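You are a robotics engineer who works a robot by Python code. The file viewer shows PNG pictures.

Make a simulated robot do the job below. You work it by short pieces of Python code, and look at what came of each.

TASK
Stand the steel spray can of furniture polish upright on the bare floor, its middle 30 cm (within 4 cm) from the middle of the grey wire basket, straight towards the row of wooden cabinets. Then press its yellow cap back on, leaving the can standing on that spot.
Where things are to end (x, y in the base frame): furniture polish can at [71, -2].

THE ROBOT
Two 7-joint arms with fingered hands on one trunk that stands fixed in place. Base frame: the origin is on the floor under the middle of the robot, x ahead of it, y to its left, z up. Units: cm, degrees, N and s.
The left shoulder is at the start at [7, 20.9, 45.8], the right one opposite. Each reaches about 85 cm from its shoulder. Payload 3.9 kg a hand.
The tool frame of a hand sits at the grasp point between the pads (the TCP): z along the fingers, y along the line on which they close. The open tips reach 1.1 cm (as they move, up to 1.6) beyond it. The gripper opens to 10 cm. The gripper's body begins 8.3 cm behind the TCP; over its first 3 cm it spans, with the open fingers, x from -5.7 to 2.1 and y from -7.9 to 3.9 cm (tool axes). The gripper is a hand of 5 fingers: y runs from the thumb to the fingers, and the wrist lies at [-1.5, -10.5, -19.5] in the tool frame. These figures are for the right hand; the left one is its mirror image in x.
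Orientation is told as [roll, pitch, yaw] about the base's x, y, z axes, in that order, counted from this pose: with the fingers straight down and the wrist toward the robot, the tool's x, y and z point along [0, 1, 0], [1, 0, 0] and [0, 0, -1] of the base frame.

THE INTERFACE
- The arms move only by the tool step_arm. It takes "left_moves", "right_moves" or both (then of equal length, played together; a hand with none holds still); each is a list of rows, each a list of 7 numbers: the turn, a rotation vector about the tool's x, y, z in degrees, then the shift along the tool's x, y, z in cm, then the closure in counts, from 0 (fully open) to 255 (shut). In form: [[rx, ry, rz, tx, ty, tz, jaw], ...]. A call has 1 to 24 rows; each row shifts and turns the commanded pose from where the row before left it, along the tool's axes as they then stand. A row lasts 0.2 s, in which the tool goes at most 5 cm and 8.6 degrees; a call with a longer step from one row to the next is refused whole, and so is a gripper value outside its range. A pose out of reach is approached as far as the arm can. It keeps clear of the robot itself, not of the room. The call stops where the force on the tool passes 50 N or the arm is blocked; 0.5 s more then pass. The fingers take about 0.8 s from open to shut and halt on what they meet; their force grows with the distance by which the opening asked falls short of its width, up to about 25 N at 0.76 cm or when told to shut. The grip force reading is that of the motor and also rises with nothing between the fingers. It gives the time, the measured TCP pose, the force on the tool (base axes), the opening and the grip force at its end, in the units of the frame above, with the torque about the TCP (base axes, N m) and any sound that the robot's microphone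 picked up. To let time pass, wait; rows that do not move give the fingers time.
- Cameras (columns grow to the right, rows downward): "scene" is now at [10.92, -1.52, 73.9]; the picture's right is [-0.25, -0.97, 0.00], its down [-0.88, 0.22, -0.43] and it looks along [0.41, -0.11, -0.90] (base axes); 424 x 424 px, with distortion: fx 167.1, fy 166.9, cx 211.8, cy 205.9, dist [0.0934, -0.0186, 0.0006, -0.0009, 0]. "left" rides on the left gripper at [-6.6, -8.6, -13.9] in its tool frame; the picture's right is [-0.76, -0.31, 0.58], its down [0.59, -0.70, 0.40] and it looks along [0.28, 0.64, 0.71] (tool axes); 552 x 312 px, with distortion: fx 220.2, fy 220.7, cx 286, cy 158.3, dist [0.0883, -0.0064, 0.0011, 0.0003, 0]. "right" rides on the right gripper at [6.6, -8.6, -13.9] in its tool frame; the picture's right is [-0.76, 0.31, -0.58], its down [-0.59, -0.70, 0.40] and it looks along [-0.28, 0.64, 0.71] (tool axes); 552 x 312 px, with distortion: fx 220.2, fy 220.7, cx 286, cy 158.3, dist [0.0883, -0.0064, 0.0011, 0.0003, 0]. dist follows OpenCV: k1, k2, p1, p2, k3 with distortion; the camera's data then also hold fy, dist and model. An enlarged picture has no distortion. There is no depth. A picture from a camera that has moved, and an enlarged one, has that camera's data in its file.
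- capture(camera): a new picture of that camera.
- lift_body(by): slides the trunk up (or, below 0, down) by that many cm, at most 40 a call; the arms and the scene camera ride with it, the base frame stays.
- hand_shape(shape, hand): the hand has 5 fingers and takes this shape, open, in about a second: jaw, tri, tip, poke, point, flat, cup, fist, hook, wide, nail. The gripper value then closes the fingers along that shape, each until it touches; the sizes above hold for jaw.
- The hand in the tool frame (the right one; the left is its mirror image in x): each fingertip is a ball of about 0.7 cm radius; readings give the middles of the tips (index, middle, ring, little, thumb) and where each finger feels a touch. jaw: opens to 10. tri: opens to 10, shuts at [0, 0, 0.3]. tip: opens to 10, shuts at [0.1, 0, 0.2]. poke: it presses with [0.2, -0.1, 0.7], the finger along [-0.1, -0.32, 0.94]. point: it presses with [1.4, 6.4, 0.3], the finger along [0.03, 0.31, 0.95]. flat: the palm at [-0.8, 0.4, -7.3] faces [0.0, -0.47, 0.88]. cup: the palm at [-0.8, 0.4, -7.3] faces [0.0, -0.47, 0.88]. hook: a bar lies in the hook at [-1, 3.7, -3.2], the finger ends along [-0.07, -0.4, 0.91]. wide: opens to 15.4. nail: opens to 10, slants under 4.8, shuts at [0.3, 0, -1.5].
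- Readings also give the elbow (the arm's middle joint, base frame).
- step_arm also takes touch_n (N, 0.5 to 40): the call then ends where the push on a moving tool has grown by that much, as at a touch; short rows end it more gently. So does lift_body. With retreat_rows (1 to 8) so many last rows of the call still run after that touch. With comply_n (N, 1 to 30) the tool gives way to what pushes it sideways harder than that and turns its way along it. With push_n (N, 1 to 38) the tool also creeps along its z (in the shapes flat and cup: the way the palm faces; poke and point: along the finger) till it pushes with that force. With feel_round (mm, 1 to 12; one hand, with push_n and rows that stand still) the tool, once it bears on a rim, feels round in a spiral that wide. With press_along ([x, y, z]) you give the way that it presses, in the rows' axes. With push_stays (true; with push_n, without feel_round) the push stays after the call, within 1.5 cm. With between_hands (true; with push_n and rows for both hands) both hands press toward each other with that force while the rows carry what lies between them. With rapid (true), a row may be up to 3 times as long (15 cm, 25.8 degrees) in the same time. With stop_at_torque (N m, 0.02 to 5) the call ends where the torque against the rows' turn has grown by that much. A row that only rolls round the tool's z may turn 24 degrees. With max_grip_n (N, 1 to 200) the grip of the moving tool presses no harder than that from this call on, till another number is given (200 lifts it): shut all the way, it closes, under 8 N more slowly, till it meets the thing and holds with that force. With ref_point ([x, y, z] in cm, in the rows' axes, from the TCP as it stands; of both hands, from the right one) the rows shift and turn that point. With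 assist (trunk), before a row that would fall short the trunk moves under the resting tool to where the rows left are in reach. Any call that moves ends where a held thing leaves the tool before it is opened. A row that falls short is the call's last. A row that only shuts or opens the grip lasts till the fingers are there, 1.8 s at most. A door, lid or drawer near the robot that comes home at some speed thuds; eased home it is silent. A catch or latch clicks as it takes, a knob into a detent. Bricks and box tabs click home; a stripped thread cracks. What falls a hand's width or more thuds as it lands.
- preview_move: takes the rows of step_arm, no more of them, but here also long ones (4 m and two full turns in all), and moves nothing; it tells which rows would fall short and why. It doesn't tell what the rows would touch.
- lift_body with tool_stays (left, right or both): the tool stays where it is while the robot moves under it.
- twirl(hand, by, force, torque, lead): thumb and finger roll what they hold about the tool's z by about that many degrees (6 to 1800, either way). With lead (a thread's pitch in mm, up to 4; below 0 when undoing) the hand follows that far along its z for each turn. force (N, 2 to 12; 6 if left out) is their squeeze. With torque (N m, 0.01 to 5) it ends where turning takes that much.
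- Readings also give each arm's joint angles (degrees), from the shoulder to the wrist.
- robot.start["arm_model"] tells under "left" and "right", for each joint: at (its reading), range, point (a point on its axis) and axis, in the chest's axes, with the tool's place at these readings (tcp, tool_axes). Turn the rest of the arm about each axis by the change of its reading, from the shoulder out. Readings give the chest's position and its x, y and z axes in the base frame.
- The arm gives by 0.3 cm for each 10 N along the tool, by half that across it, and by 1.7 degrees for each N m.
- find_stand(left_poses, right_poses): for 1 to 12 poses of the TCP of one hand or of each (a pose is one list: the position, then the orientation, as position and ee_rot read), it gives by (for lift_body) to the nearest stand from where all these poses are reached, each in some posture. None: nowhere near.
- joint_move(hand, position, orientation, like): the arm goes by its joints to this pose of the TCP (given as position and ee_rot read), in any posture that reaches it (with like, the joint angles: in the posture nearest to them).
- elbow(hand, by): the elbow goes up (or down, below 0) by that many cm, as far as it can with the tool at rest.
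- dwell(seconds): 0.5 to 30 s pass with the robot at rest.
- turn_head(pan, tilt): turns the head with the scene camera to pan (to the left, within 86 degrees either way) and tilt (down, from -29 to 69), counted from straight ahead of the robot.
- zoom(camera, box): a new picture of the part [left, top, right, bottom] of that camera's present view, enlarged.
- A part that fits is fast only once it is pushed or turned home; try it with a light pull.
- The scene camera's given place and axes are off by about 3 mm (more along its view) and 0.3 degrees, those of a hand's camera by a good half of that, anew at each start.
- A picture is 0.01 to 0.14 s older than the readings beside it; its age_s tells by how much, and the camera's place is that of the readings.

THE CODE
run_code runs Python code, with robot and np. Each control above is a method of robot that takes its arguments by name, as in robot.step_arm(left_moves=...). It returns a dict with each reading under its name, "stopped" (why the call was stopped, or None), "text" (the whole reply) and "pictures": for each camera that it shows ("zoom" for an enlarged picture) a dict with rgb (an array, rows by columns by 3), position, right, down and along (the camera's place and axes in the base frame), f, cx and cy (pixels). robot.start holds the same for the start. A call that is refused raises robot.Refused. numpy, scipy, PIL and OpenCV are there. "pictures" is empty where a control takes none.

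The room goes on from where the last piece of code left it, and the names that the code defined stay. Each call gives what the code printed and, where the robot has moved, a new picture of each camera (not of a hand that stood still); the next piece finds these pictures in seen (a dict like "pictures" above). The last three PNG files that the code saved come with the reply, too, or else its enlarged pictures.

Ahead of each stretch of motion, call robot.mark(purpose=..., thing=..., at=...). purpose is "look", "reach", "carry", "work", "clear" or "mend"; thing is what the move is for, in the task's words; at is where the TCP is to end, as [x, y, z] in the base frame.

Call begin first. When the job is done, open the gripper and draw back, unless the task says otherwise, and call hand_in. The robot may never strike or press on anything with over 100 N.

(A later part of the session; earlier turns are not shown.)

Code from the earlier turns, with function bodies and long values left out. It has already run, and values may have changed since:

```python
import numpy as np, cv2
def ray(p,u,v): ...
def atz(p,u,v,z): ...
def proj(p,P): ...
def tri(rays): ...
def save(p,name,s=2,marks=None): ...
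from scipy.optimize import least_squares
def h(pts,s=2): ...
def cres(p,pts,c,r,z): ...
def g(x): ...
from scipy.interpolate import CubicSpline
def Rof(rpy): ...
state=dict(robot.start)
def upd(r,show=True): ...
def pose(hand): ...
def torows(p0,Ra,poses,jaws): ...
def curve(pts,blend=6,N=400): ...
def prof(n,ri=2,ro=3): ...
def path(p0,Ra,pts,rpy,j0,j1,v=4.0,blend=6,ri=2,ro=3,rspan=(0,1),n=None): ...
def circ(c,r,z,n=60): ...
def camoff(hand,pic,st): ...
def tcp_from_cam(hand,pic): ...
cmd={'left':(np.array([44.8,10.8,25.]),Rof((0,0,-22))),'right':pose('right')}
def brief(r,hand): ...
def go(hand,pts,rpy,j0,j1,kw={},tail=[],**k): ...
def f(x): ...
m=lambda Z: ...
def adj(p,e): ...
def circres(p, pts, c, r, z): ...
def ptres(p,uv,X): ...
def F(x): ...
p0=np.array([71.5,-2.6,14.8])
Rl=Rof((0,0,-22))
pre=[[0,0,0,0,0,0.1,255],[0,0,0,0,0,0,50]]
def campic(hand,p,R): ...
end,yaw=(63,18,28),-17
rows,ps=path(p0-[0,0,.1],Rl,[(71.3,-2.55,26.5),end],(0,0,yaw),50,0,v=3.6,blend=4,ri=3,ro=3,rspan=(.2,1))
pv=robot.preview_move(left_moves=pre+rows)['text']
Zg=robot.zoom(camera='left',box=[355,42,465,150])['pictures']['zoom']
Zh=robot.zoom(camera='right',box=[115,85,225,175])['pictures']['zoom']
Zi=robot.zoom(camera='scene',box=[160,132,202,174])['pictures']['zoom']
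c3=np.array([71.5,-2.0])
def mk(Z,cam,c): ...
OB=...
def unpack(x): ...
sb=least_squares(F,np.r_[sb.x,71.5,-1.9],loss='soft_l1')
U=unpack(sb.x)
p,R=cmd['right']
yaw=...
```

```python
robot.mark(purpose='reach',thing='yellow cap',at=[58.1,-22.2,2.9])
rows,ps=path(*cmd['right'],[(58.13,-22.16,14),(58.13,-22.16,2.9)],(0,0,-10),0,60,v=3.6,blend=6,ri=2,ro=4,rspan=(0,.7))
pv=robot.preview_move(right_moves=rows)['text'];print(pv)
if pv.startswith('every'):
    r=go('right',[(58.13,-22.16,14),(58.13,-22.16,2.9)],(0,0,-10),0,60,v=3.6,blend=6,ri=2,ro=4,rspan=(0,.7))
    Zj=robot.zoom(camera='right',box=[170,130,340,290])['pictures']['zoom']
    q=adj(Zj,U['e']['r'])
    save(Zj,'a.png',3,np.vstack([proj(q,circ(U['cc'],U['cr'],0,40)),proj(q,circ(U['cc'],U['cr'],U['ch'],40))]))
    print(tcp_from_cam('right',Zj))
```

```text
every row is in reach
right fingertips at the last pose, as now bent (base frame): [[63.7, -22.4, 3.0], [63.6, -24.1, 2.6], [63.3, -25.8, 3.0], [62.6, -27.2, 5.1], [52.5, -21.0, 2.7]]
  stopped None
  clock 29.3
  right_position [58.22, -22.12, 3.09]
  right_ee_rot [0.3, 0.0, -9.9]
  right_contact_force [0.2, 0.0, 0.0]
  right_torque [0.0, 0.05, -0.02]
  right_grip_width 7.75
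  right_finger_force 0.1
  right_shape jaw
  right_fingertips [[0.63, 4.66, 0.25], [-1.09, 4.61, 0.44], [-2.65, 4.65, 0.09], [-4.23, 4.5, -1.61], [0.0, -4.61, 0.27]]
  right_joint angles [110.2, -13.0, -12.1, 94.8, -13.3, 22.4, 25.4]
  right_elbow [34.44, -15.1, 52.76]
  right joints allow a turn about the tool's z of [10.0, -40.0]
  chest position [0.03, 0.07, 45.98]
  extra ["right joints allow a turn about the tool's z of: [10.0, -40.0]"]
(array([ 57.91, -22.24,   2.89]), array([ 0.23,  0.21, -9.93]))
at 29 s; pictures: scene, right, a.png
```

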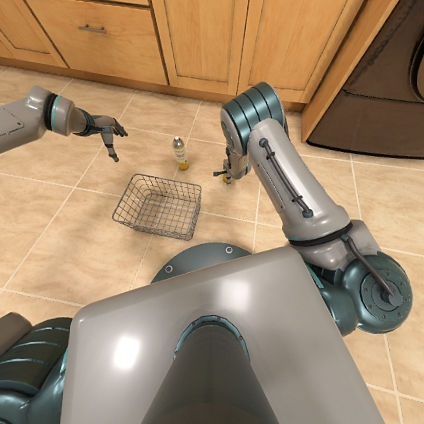

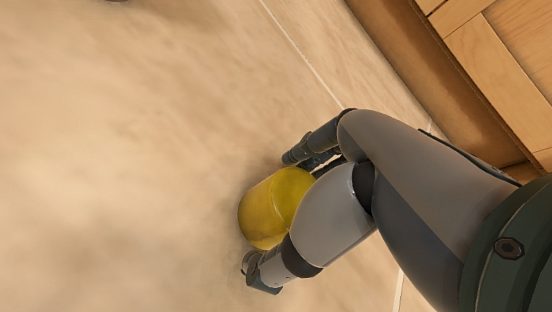

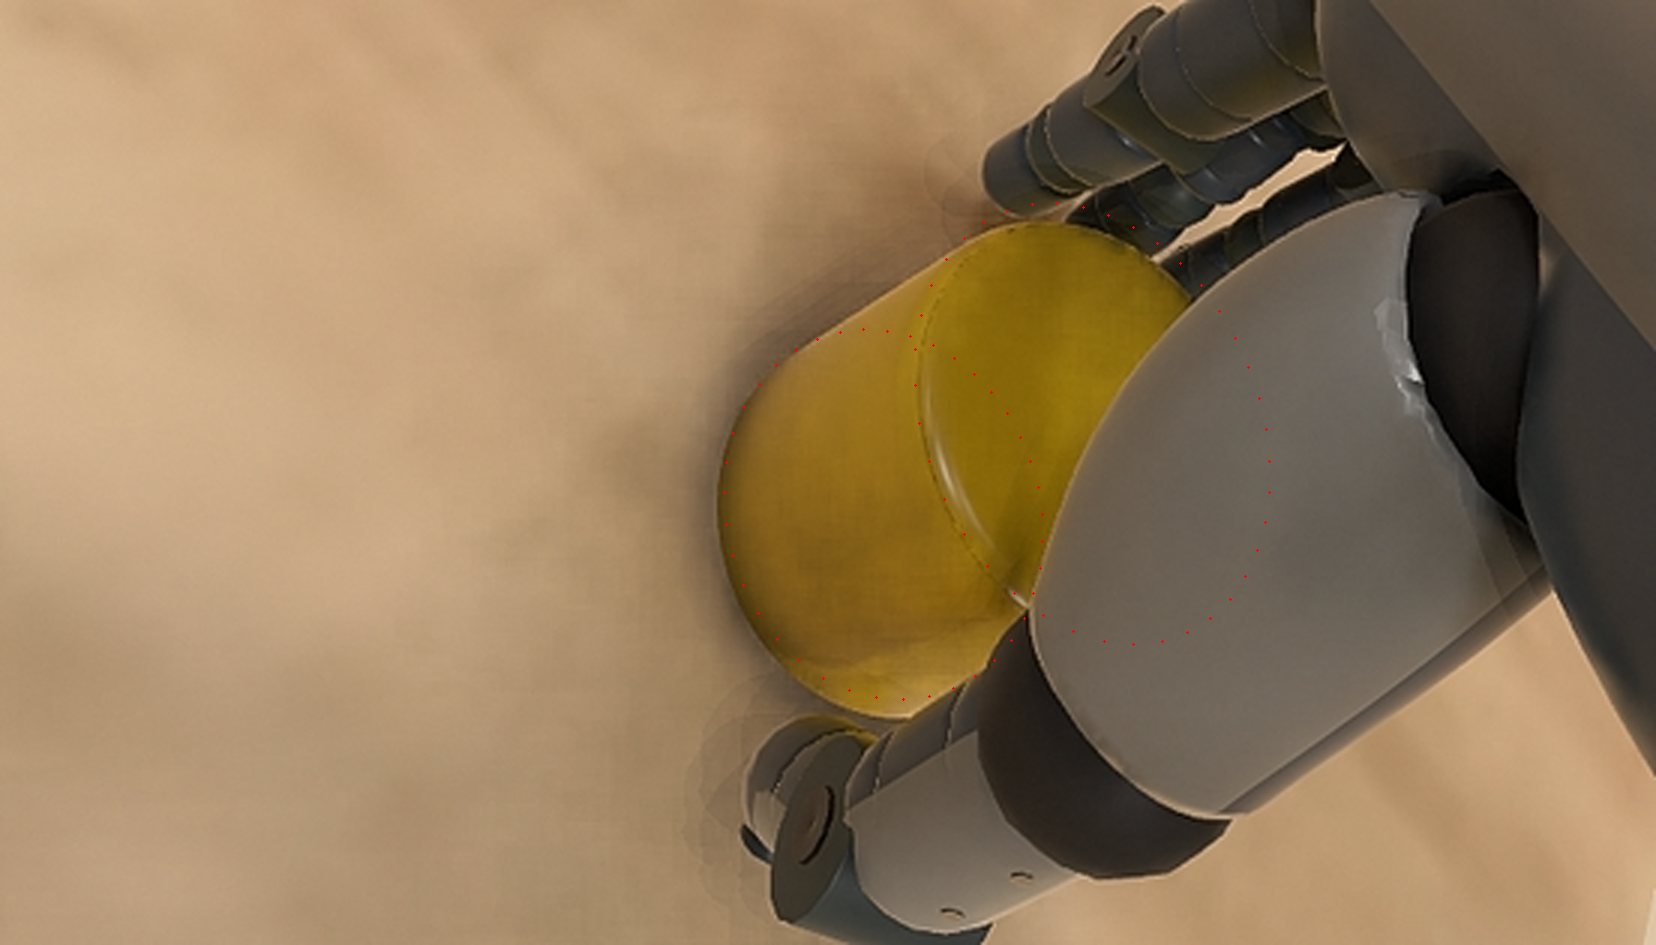

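```python
r=upd(robot.step_arm(right_moves=[[0,0,0,0,0,0,255]],max_grip_n=200),False);brief(r,'right')
Zk=robot.zoom(camera='right',box=[170,130,340,290])['pictures']['zoom']
save(Zk,'a.png',3);print(tcp_from_cam('right',Zk))
```

```text
stopped None
  clock 31.0
  right_position [58.21, -22.12, 3.11]
  right_ee_rot [0.3, 0.0, -9.9]
  right_contact_force [-0.5, -0.1, 0.0]
  right_mean force [-0.08, 0.23, 0.17]
  right_torque [0.0, 0.02, -0.05]
  right_grip_width 4.78
  right_finger_force 25.0
  right_shape jaw
  right_fingertips [[0.68, 2.83, 0.36], [-1.17, 3.15, 0.44], [-2.69, 2.6, 0.09], [-4.28, 2.64, -1.11], [0.12, -3.38, 0.3]]
  right_touch [[0.5, 2.41, 0.35], [-1.01, 2.61, 0.45], [-2.31, 2.1, 0.08], None, [-0.02, -2.89, 0.23]]
  right_joint angles [110.3, -13.0, -12.1, 94.9, -13.2, 22.4, 25.4]
  right_elbow [34.44, -15.1, 52.76]
  right joints allow a turn about the tool's z of [10.0, -40.0]
  chest position [0.03, 0.07, 45.98]
  extra ["right joints allow a turn about the tool's z of: [10.0, -40.0]"]
(array([ 57.9 , -22.23,   2.92]), array([ 0.21,  0.2 , -9.93]))
at 31 s; pictures: scene, right, a.png
```

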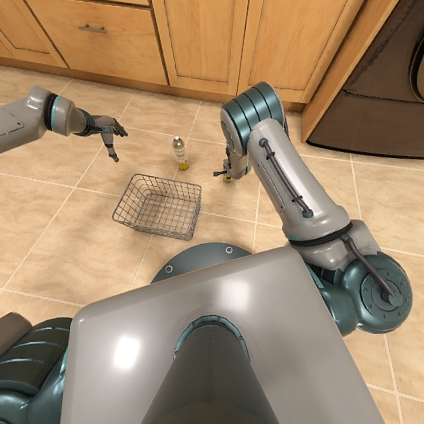

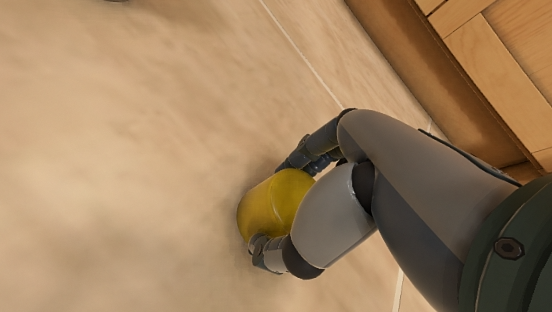

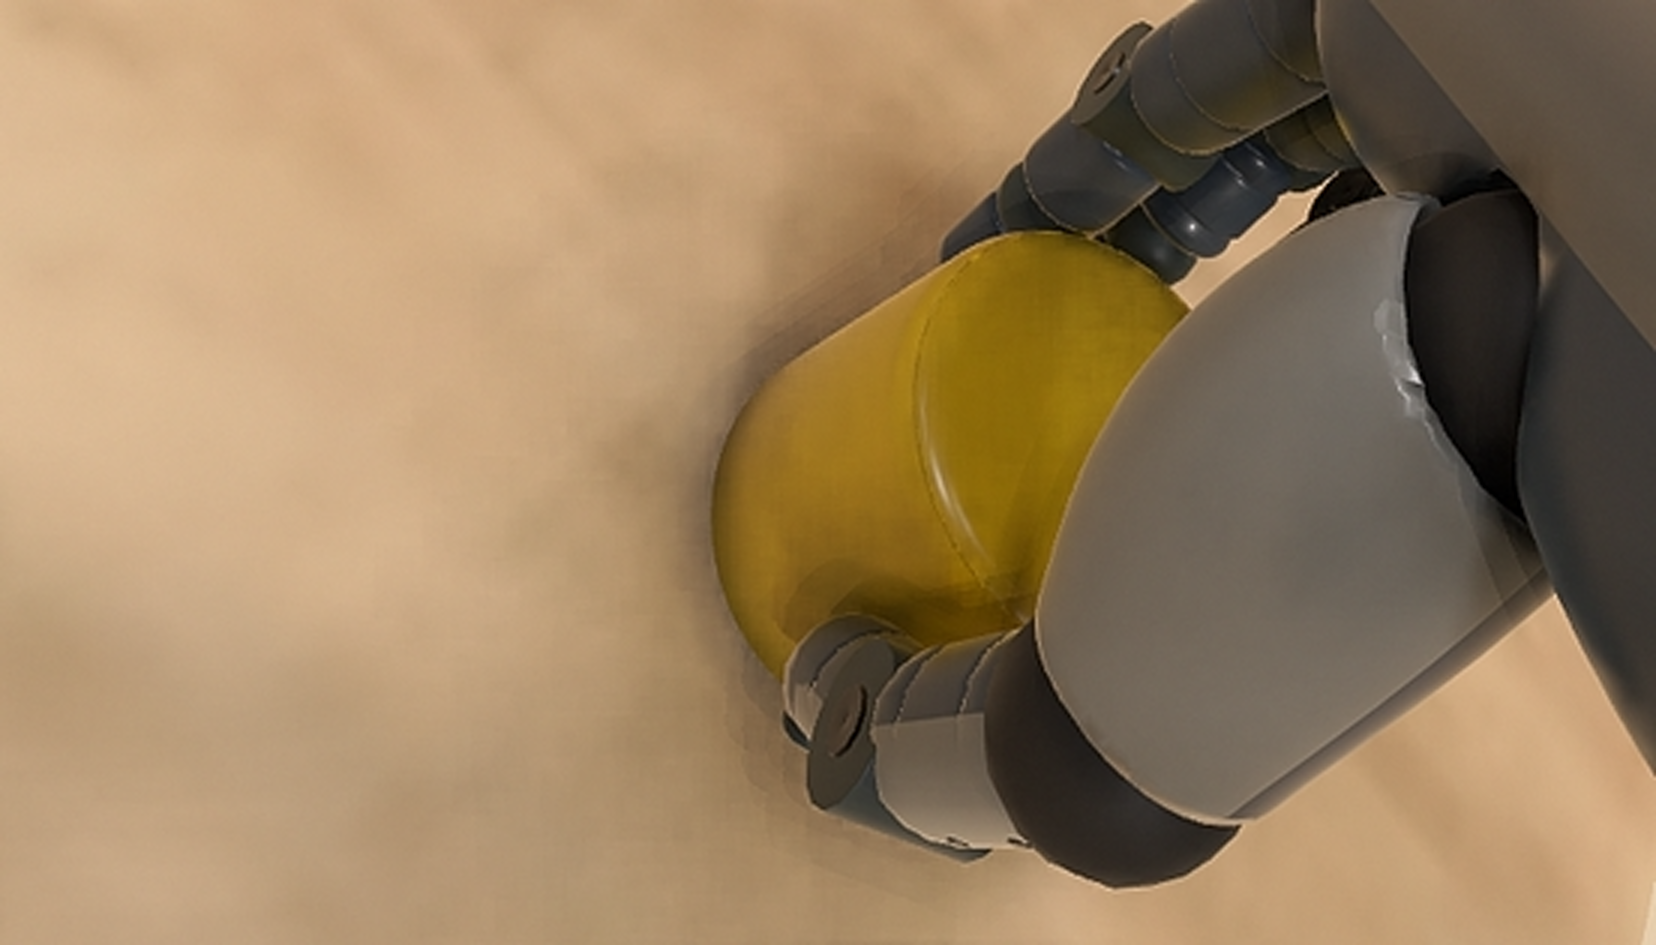

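```python
tp=np.array([t for t in state['right_touch'] if t is not None])
sc_=least_squares(lambda x:np.linalg.norm(tp[:,:2]-x[:2],axis=1)-x[2],[-.7,-.1,2.7]);print(sc_.x)
pts=[(58.6,-21.4,15),(66,-10,26),(71.75,-1.19,26),(71.75,-1.19,23.5)]
rows,ps=path(*cmd['right'],pts,(0,0,0),255,255,v=3.6,blend=[7,5,2],ri=3,ro=5,rspan=(.1,.9))
print(np.array([q for q,_ in ps]).round(1))
pv=robot.preview_move(right_moves=rows)['text'];print(pv)
if pv.startswith('every'):
    robot.mark(purpose='carry',thing='yellow cap',at=[71.75,-1.2,19.5])
    r=go('right',pts,(0,0,0),255,255,v=3.6,blend=[7,5,2],ri=3,ro=5,rspan=(.1,.9))
    Zl=robot.zoom(camera='right',box=[150,135,340,295])['pictures']['zoom']
    Zm=robot.zoom(camera='left',box=[345,0,455,108])['pictures']['zoom']
    Zn=robot.zoom(camera='scene',box=[156,118,200,162])['pictures']['zoom']
    save(Zl,'a.png',3);save(Zm,'b.png',3);save(Zn,'c.png',2)
```

```text
[-0.63856251 -0.15717924  2.80273476]
[[ 58.2 -22.1   3.7]
 [ 58.2 -22.    5.4]
 [ 58.3 -21.8   8. ]
 [ 58.6 -21.4  11.3]
 [ 59.3 -20.3  14.5]
 [ 60.4 -18.7  17.3]
 [ 61.7 -16.6  19.6]
 [ 63.1 -14.4  21.7]
 [ 64.6 -12.2  23.8]
 [ 66.3  -9.6  25.3]
 [ 68.1  -6.8  26. ]
 [ 69.6  -4.5  26. ]
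 [ 70.8  -2.6  26. ]
 [ 71.6  -1.4  25.2]
 [ 71.7  -1.2  24.1]
 [ 71.8  -1.2  23.5]]
every row is in reach
right fingertips at the last pose, as now bent (base frame): [[74.6, -0.5, 23.3], [74.9, -2.2, 23.3], [74.4, -3.8, 23.6], [74.5, -5.4, 24.7], [68.4, -1.0, 23.4]]
  stopped None
  clock 34.6
  right_position [71.94, -1.16, 23.67]
  right_ee_rot [0.4, -0.1, -0.2]
  right_contact_force [0.0, -0.1, -0.5]
  right_torque [-0.01, 0.04, 0.01]
  right_grip_width 3.88
  right_finger_force 24.8
  right_shape jaw
  right_fingertips [[0.75, 2.74, 0.39], [-1.04, 3.02, 0.41], [-2.68, 2.43, 0.16], [-4.24, 2.38, -1.1], [-0.05, -3.37, 0.3]]
  right_touch [[0.55, 2.32, 0.46], [-1.1, 2.59, 0.4], [-2.54, 2.03, 0.11], None, [0.04, -2.85, 0.27]]
  right_joint angles [121.0, -17.7, 6.6, 59.4, -11.5, -29.9, 42.2]
  right_elbow [31.84, -11.86, 57.32]
  right joints allow a turn about the tool's z of [0.0, -60.0]
  chest position [0.04, 0.01, 45.74]
  extra ["right joints allow a turn about the tool's z of: [0.0, -60.0]"]
at 35 s; pictures: scene, right, a.png, b.png, c.png
```

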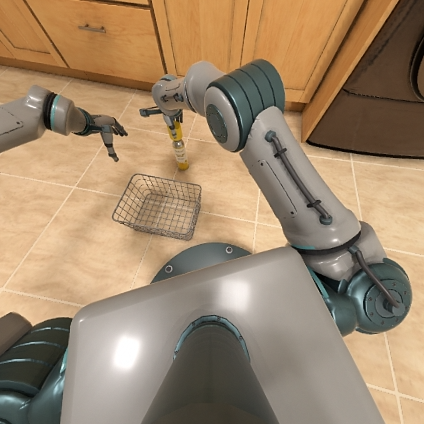

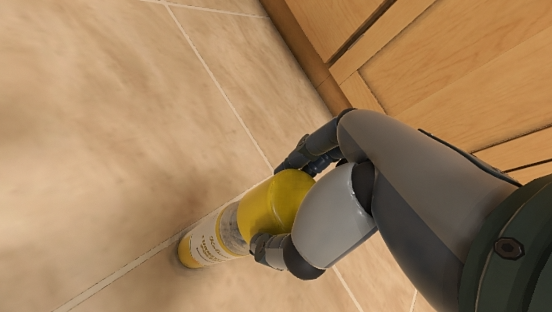

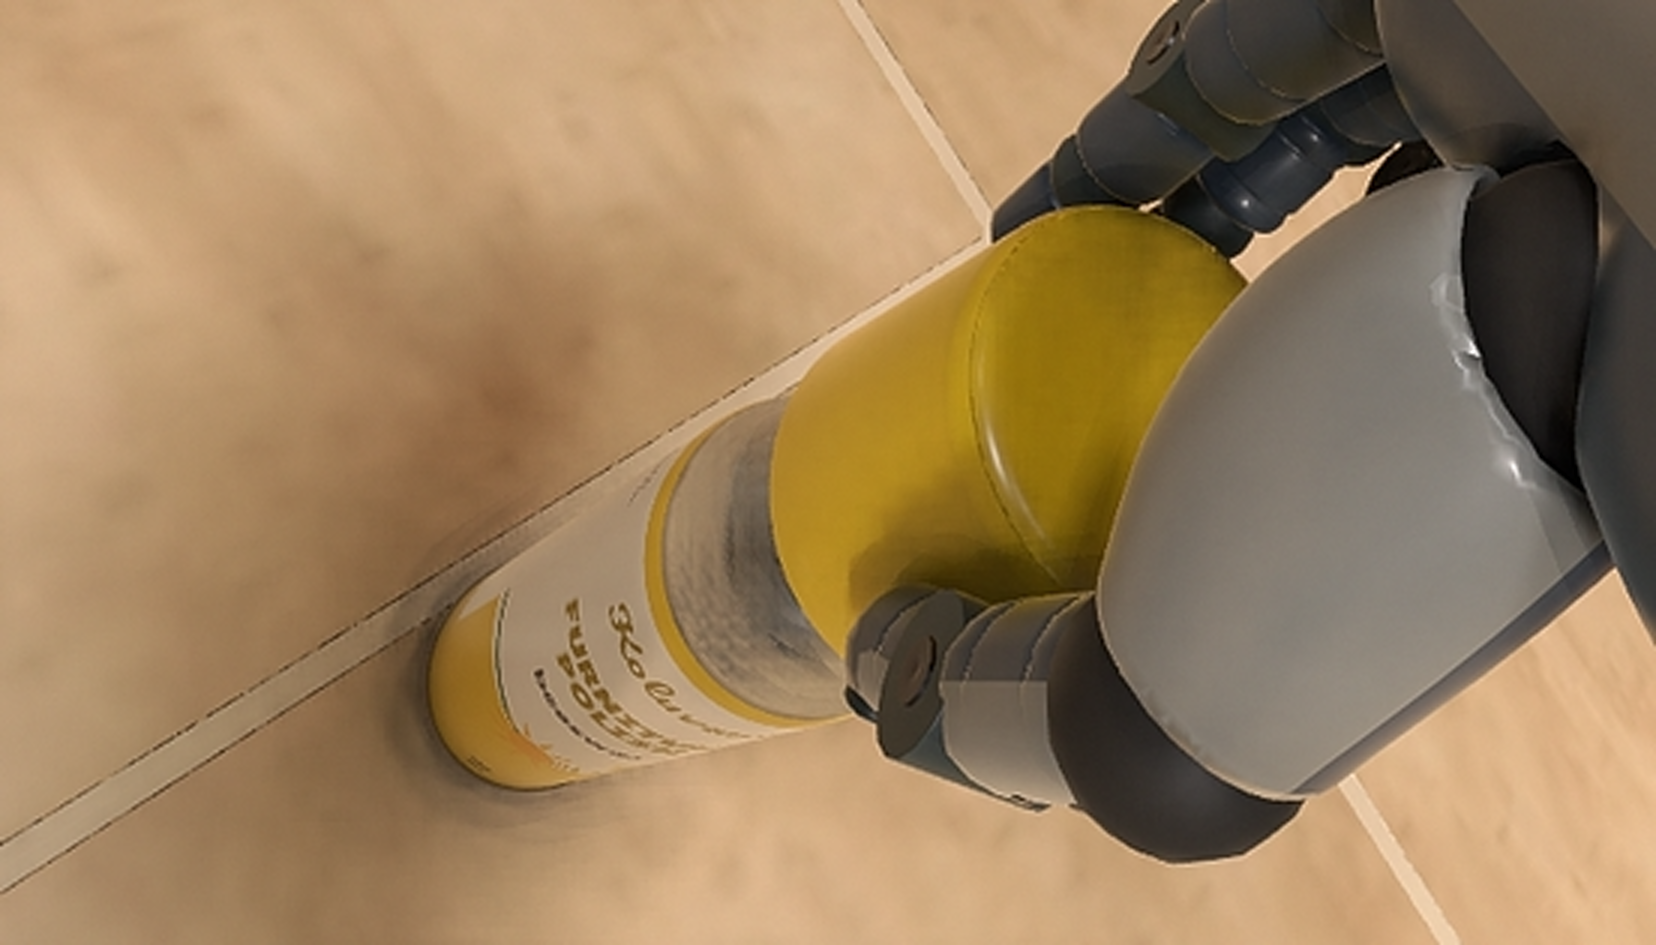

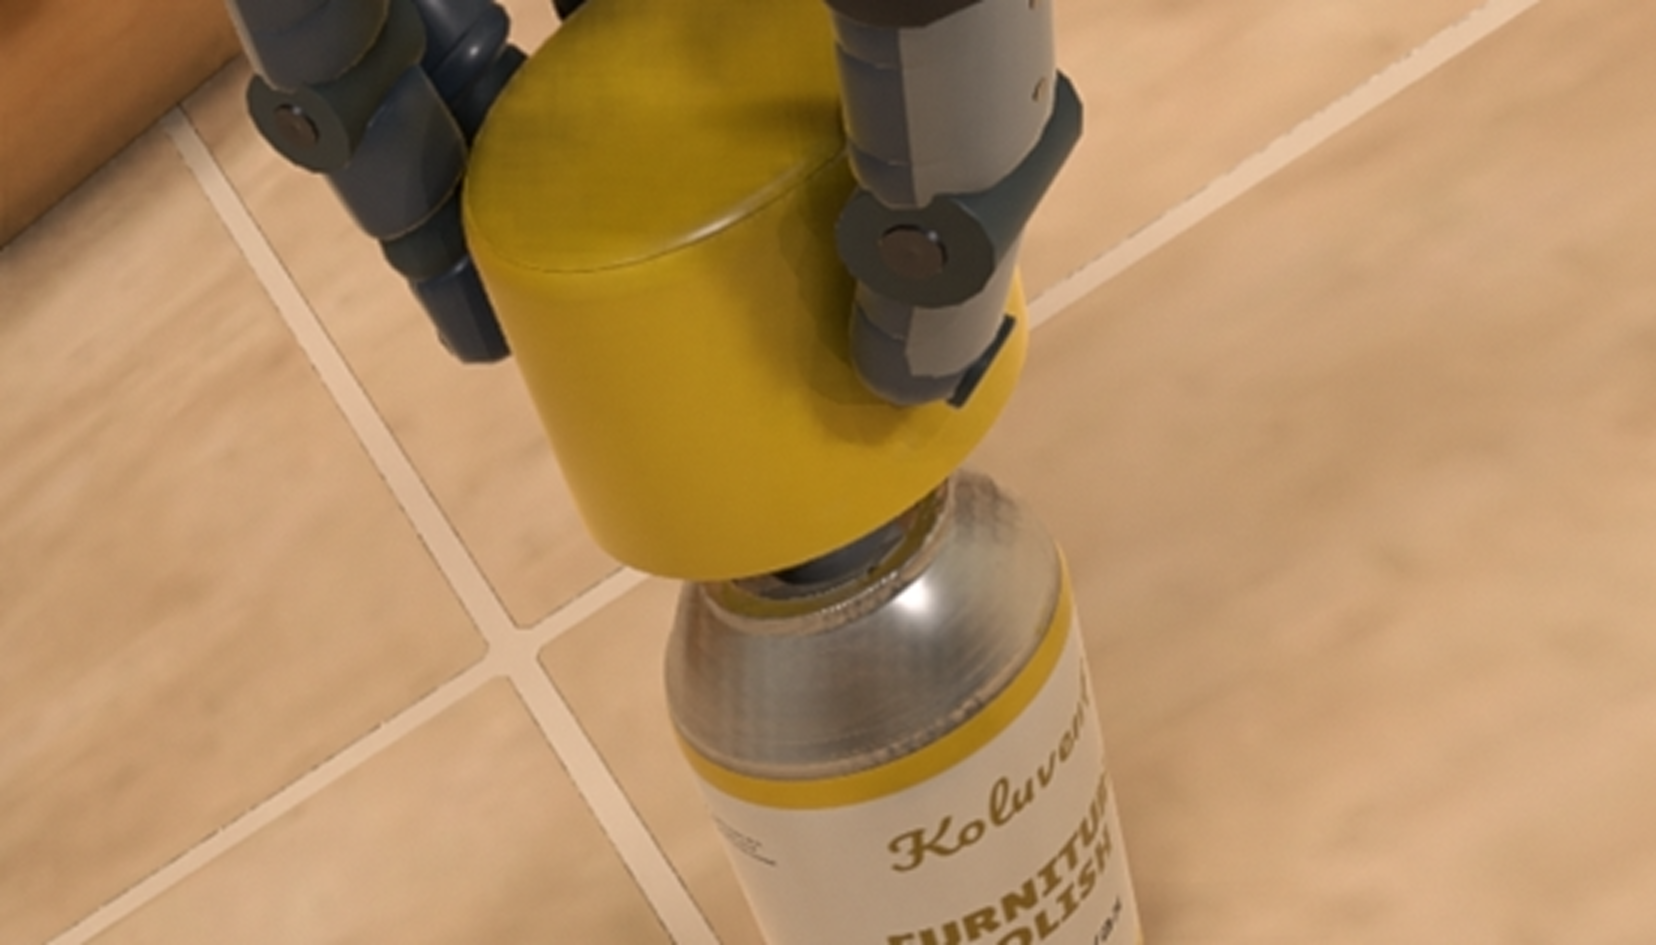

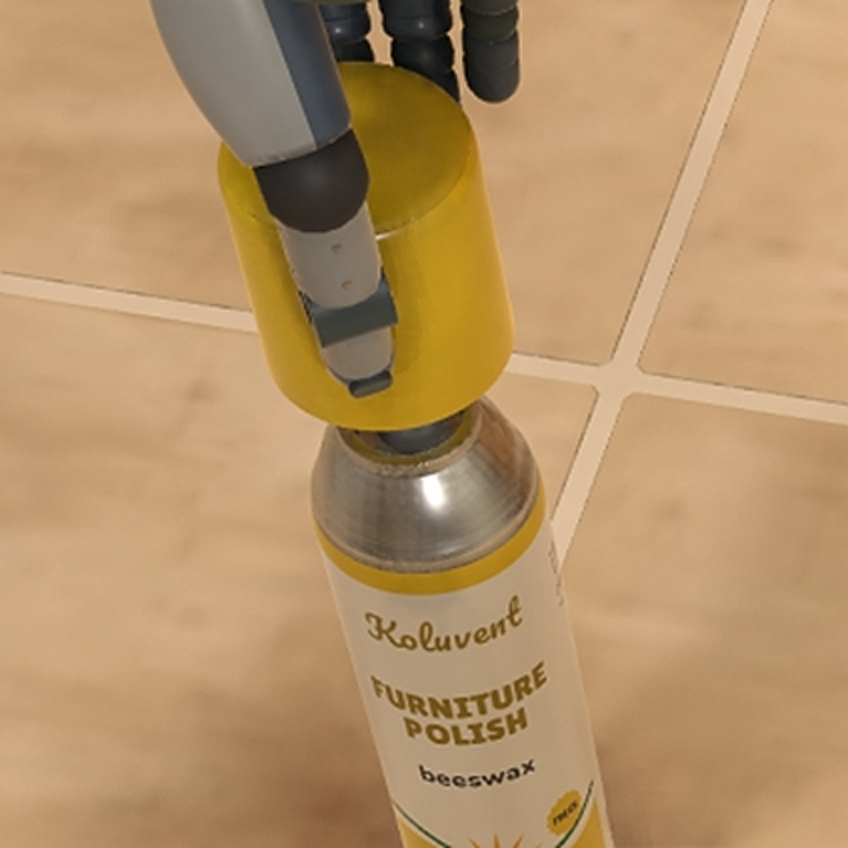

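```python
from scipy.ndimage import map_coordinates,gaussian_filter
def yel(P):
    a=P['rgb'].astype(float);return gaussian_filter(1-a[...,2]/((a[...,0]+a[...,1])/2+1),.6)
def refine(P,pts,n=25,w=3.5,sign=0):
    pts=np.array(pts);t=np.r_[0,np.cumsum(np.linalg.norm(np.diff(pts,axis=0),axis=1))];cs=CubicSpline(t,pts);Y=yel(P);out=[]
    for s in np.linspace(0,t[-1],n):
        p=cs(s);d=cs(s,1);d/=np.linalg.norm(d);nn=np.array([-d[1],d[0]]);k=np.linspace(-w,w,57)
        v=map_coordinates(Y,[p[1]+k*nn[1],p[0]+k*nn[0]],order=3);g=np.abs(np.gradient(v));i=np.argmax(g)
        if 2<i<54: out.append(p+k[i]*nn)
    return out
D={'l':(Zm,refine(Zm,h([(598,540),(630,566),(700,580),(780,570),(860,538),(930,492),(990,425),(1026,350)],3)),refine(Zm,h([(690,743),(730,768),(810,781),(900,763),(980,718),(1040,648),(1060,590)],3),w=2.5),h([(475,235),(510,265),(570,271),(660,255),(750,212),(830,160)],3)),
'r':(Zl,refine(Zl,h([(800,382),(778,428),(770,490),(780,555),(805,612),(835,650)],3)),refine(Zl,h([(700,447),(672,500),(663,560),(680,625),(725,685),(780,714)],3),w=2.5),h([(1020,235),(985,290),(970,370),(982,460),(1020,540),(1055,580),(1100,206),(1170,219),(1230,260)],3)),
's':(Zn,refine(Zn,h([(272,378),(310,412),(380,431),(440,421),(490,388),(514,340)])),refine(Zn,h([(322,531),(355,560),(415,574),(475,560),(520,528),(541,495)]),w=2.5),h([(360,63),(420,77),(460,108),(471,140),(455,185),(420,218),(385,232),(240,205),(221,165)]))}
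def fitc(P,pts,z,r=None,c0=(71.6,-1.9)):
    s=least_squares(lambda x:circres(P,pts,x[:2],r if r else x[2],z),[*c0,2.75] if not r else list(c0),loss='soft_l1',f_scale=.02);return s.x,np.sqrt(np.mean(s.fun**2))
canc={}
for k,(P,cb,shp,ct) in D.items():
    q=adj(P,U['e'][k]);cc_,e=fitc(q,shp,U['hs'],2.72);canc[k]=cc_;print(k,'can',cc_.round(2),round(e,3),'free r',fitc(q,shp,U['hs'])[0].round(2))
    for z in (20.2,20.5,20.8):
        a,e=fitc(q,cb,z);b,e2=fitc(q,ct,z+5.0);print('   z',z,'cap-can',(a[:2]-cc_).round(2),'r',a[2].round(2),round(e,3),' top',(b[:2]-cc_).round(2),b[2].round(2),round(e2,3))
print(tcp_from_cam('right',Zl))
```

```text
l can [71.65 -1.89] 0.027 free r [71.57 -1.84  2.65]
   z 20.2 cap-can [ 0.12 -0.21] r 2.75 0.033  top [ 0.36 -0.52] 2.77 0.013
   z 20.5 cap-can [-0.14  0.01] r 2.71 0.032  top [ 0.02 -0.23] 2.72 0.013
   z 20.8 cap-can [-0.4   0.23] r 2.68 0.032  top [-0.32  0.06] 2.67 0.012
r can [71.9  -1.95] 0.017 free r [71.82 -1.88  2.63]
   z 20.2 cap-can [-0.07 -0.03] r 2.73 0.016  top [ 0.06 -0.2 ] 2.71 0.013
   z 20.5 cap-can [-0.22  0.09] r 2.69 0.016  top [-0.15 -0.02] 2.64 0.013
   z 20.8 cap-can [-0.37  0.21] r 2.64 0.016  top [-0.37  0.15] 2.58 0.012
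s can [71.64 -1.91] 0.02 free r [71.54 -1.9   2.64]
   z 20.2 cap-can [ 0.19 -0.01] r 2.73 0.025  top [ 0.32 -0.03] 2.64 0.012
   z 20.5 cap-can [-0.15 -0.01] r 2.72 0.025  top [-0.06 -0.03] 2.62 0.012
   z 20.8 cap-can [-0.49 -0.  ] r 2.7 0.025  top [-0.43 -0.03] 2.6 0.012
(array([71.97, -1.31, 23.48]), array([ 0.34, -0.09, -0.  ]))
at 35 s; pictures: none, as the robot has not moved
```

```python
rows=[[0,0,0,0,0.04,0.45,255]]*2+[[0,0,0,0,0,0.5,255]]*4+[[0,0,0,0,0,0.3,255]]*2+[[0,0,0,0,0,0.2,255]]*8
r=upd(robot.step_arm(right_moves=rows,touch_n=3),False);brief(r,'right')
def look3():
    global Zl,Zm,Zn
    Zl=robot.zoom(camera='right',box=[150,135,340,295])['pictures']['zoom']
    Zm=robot.zoom(camera='left',box=[345,10,455,118])['pictures']['zoom']
    Zn=robot.zoom(camera='scene',box=[156,125,204,173])['pictures']['zoom']
    save(Zl,'a.png',3);save(Zm,'b.png',3);save(Zn,'c.png',2)
look3()
```

```text
stopped stopped in row 14 (right hand): the force on the tool changed by as much as was asked; the commanded pose now lies on the row's line, as far along as the tool got
  clock 38.0
  right_position [71.87, -1.13, 19.41]
  right_ee_rot [0.4, -0.1, -0.2]
  right_contact_force [-0.6, 0.4, 0.5]
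  right_torque [0.02, 0.0, -0.02]
  right_grip_width 3.77
  right_finger_force 24.7
  right_shape jaw
  right_fingertips [[0.62, 2.83, 0.39], [-1.04, 3.02, 0.41], [-2.83, 2.37, 0.04], [-4.24, 2.38, -1.1], [-0.03, -3.42, 0.42]]
  right_touch [[0.43, 2.43, 0.44], [-1.15, 2.59, 0.37], [-2.49, 2.03, 0.02], None, [0.0, -2.89, 0.37]]
  right_joint angles [115.3, -18.2, 5.5, 57.3, -16.5, -26.6, 45.4]
  right_elbow [33.17, -11.93, 55.04]
  right joints allow a turn about the tool's z of [0.0, -60.0]
  chest position [0.06, -0.06, 45.94]
  extra ["right joints allow a turn about the tool's z of: [0.0, -60.0]", "stopped in row 14 (right hand): the force on the tool changed by as much as was asked; the commanded pose now lies on the row's line, as far along as the tool got"]
at 38 s; pictures: scene, right, a.png, b.png, c.png
```

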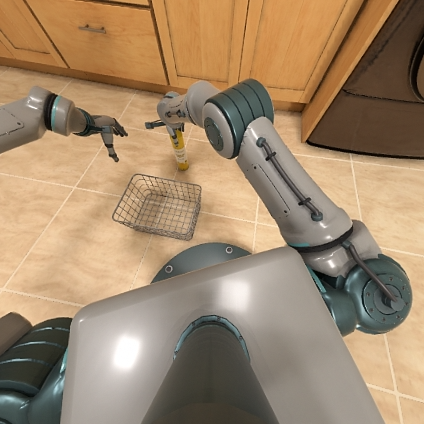

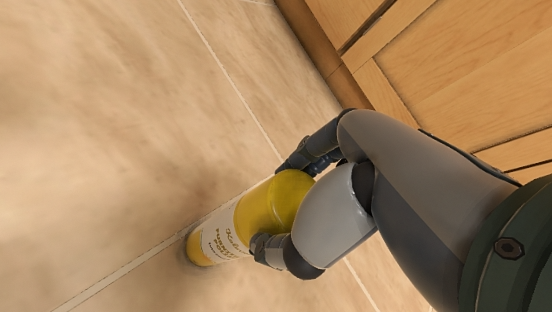

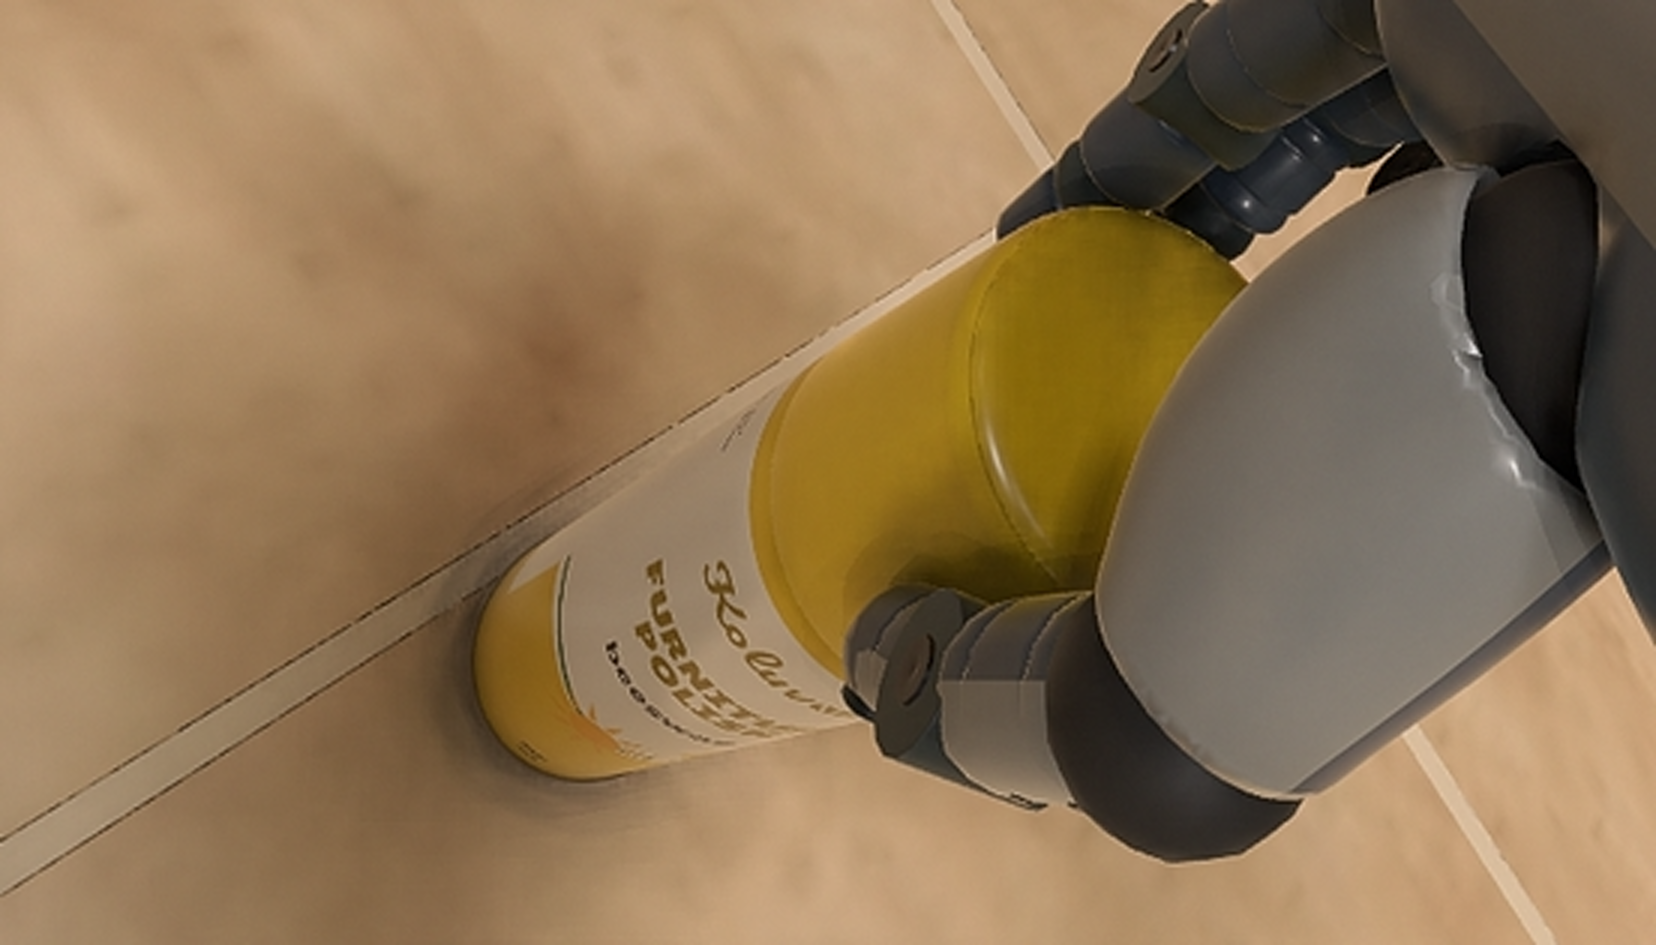

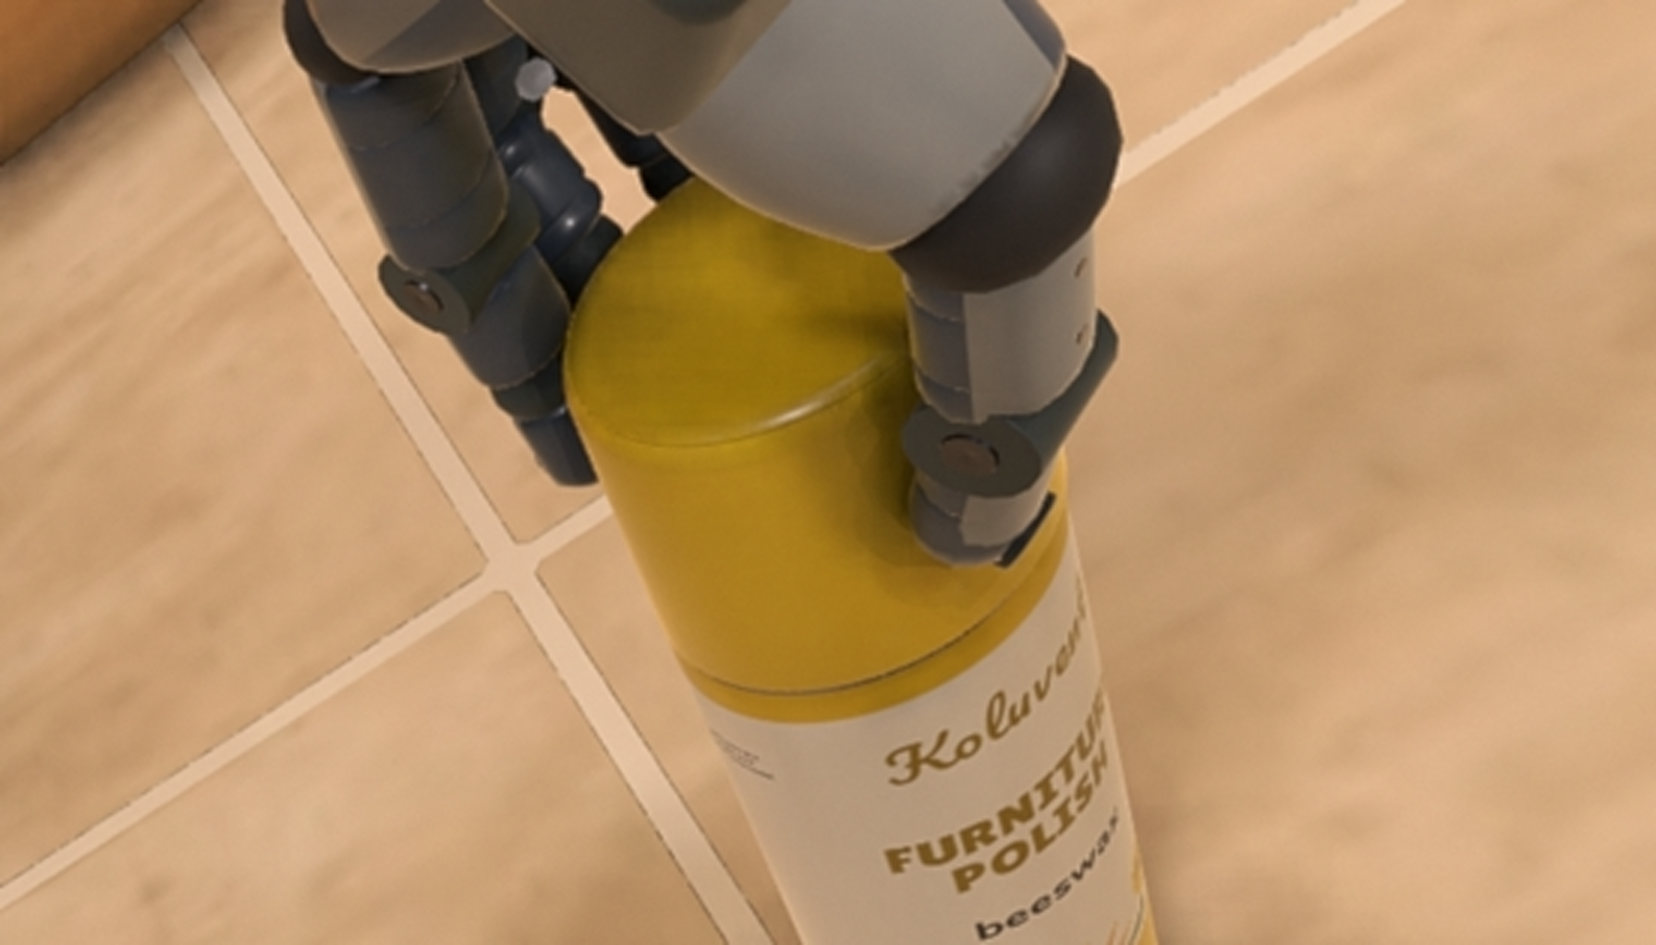

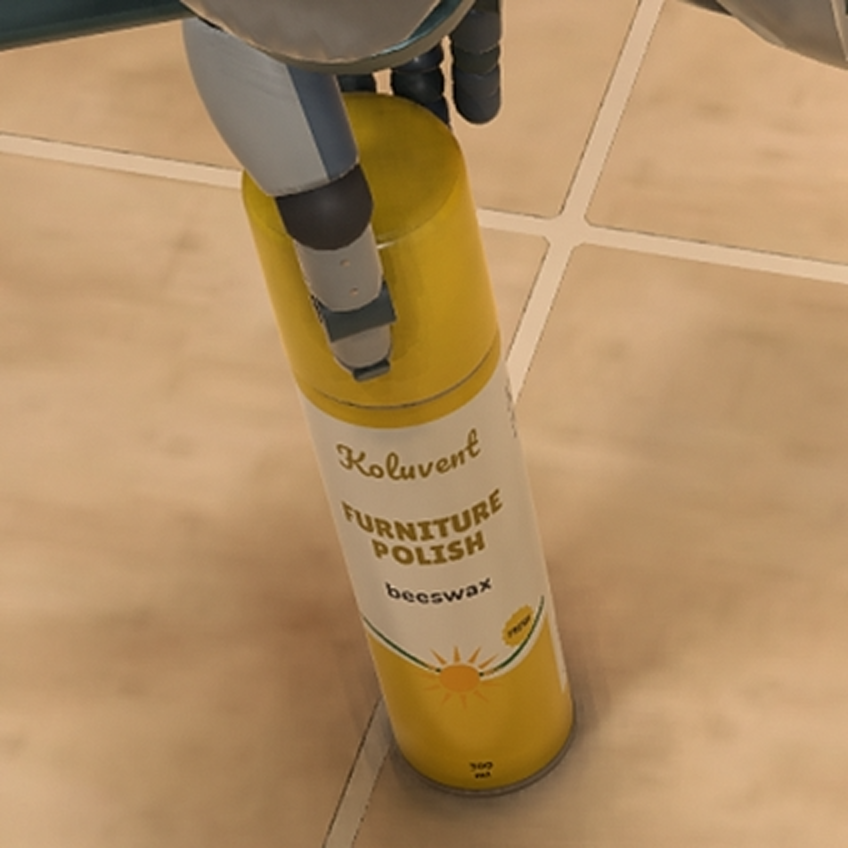

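```python
robot.mark(purpose='work',thing='yellow cap',at=[71.8,-1.2,19.1])
r=upd(robot.step_arm(right_moves=[[0,0,0,0,0,0.12,255]]*8+[[0,0,0,0,0,0,255]]*2,touch_n=28),False);brief(r,'right')
look3()
```

```text
stopped None
  clock 40.1
  right_position [72.09, -1.14, 19.34]
  right_ee_rot [0.0, -0.2, -0.1]
  right_contact_force [-3.1, -1.0, 13.9]
  right_mean force [-2.48, -0.59, 14.15]
  right_torque [0.04, 0.22, 0.01]
  right_grip_width 3.8
  right_finger_force 24.7
  right_shape jaw
  right_fingertips [[0.66, 2.65, 0.32], [-1.04, 3.02, 0.41], [-2.83, 2.37, 0.04], [-4.24, 2.38, -1.1], [-0.03, -3.42, 0.42]]
  right_touch [[0.43, 2.4, 0.42], [-1.09, 2.62, 0.36], [-2.44, 2.05, 0.13], None, [0.04, -2.91, 0.41]]
  right_joint angles [114.4, -18.4, 5.2, 56.1, -16.5, -27.2, 45.5]
  right_elbow [33.17, -11.45, 54.82]
  right joints allow a turn about the tool's z of [0.0, -60.0]
  chest position [-0.12, 0.04, 45.88]
  heard snap
  extra ["right joints allow a turn about the tool's z of: [0.0, -60.0]", 'heard: snap']
at 40 s; pictures: scene, a.png, b.png, c.png
```

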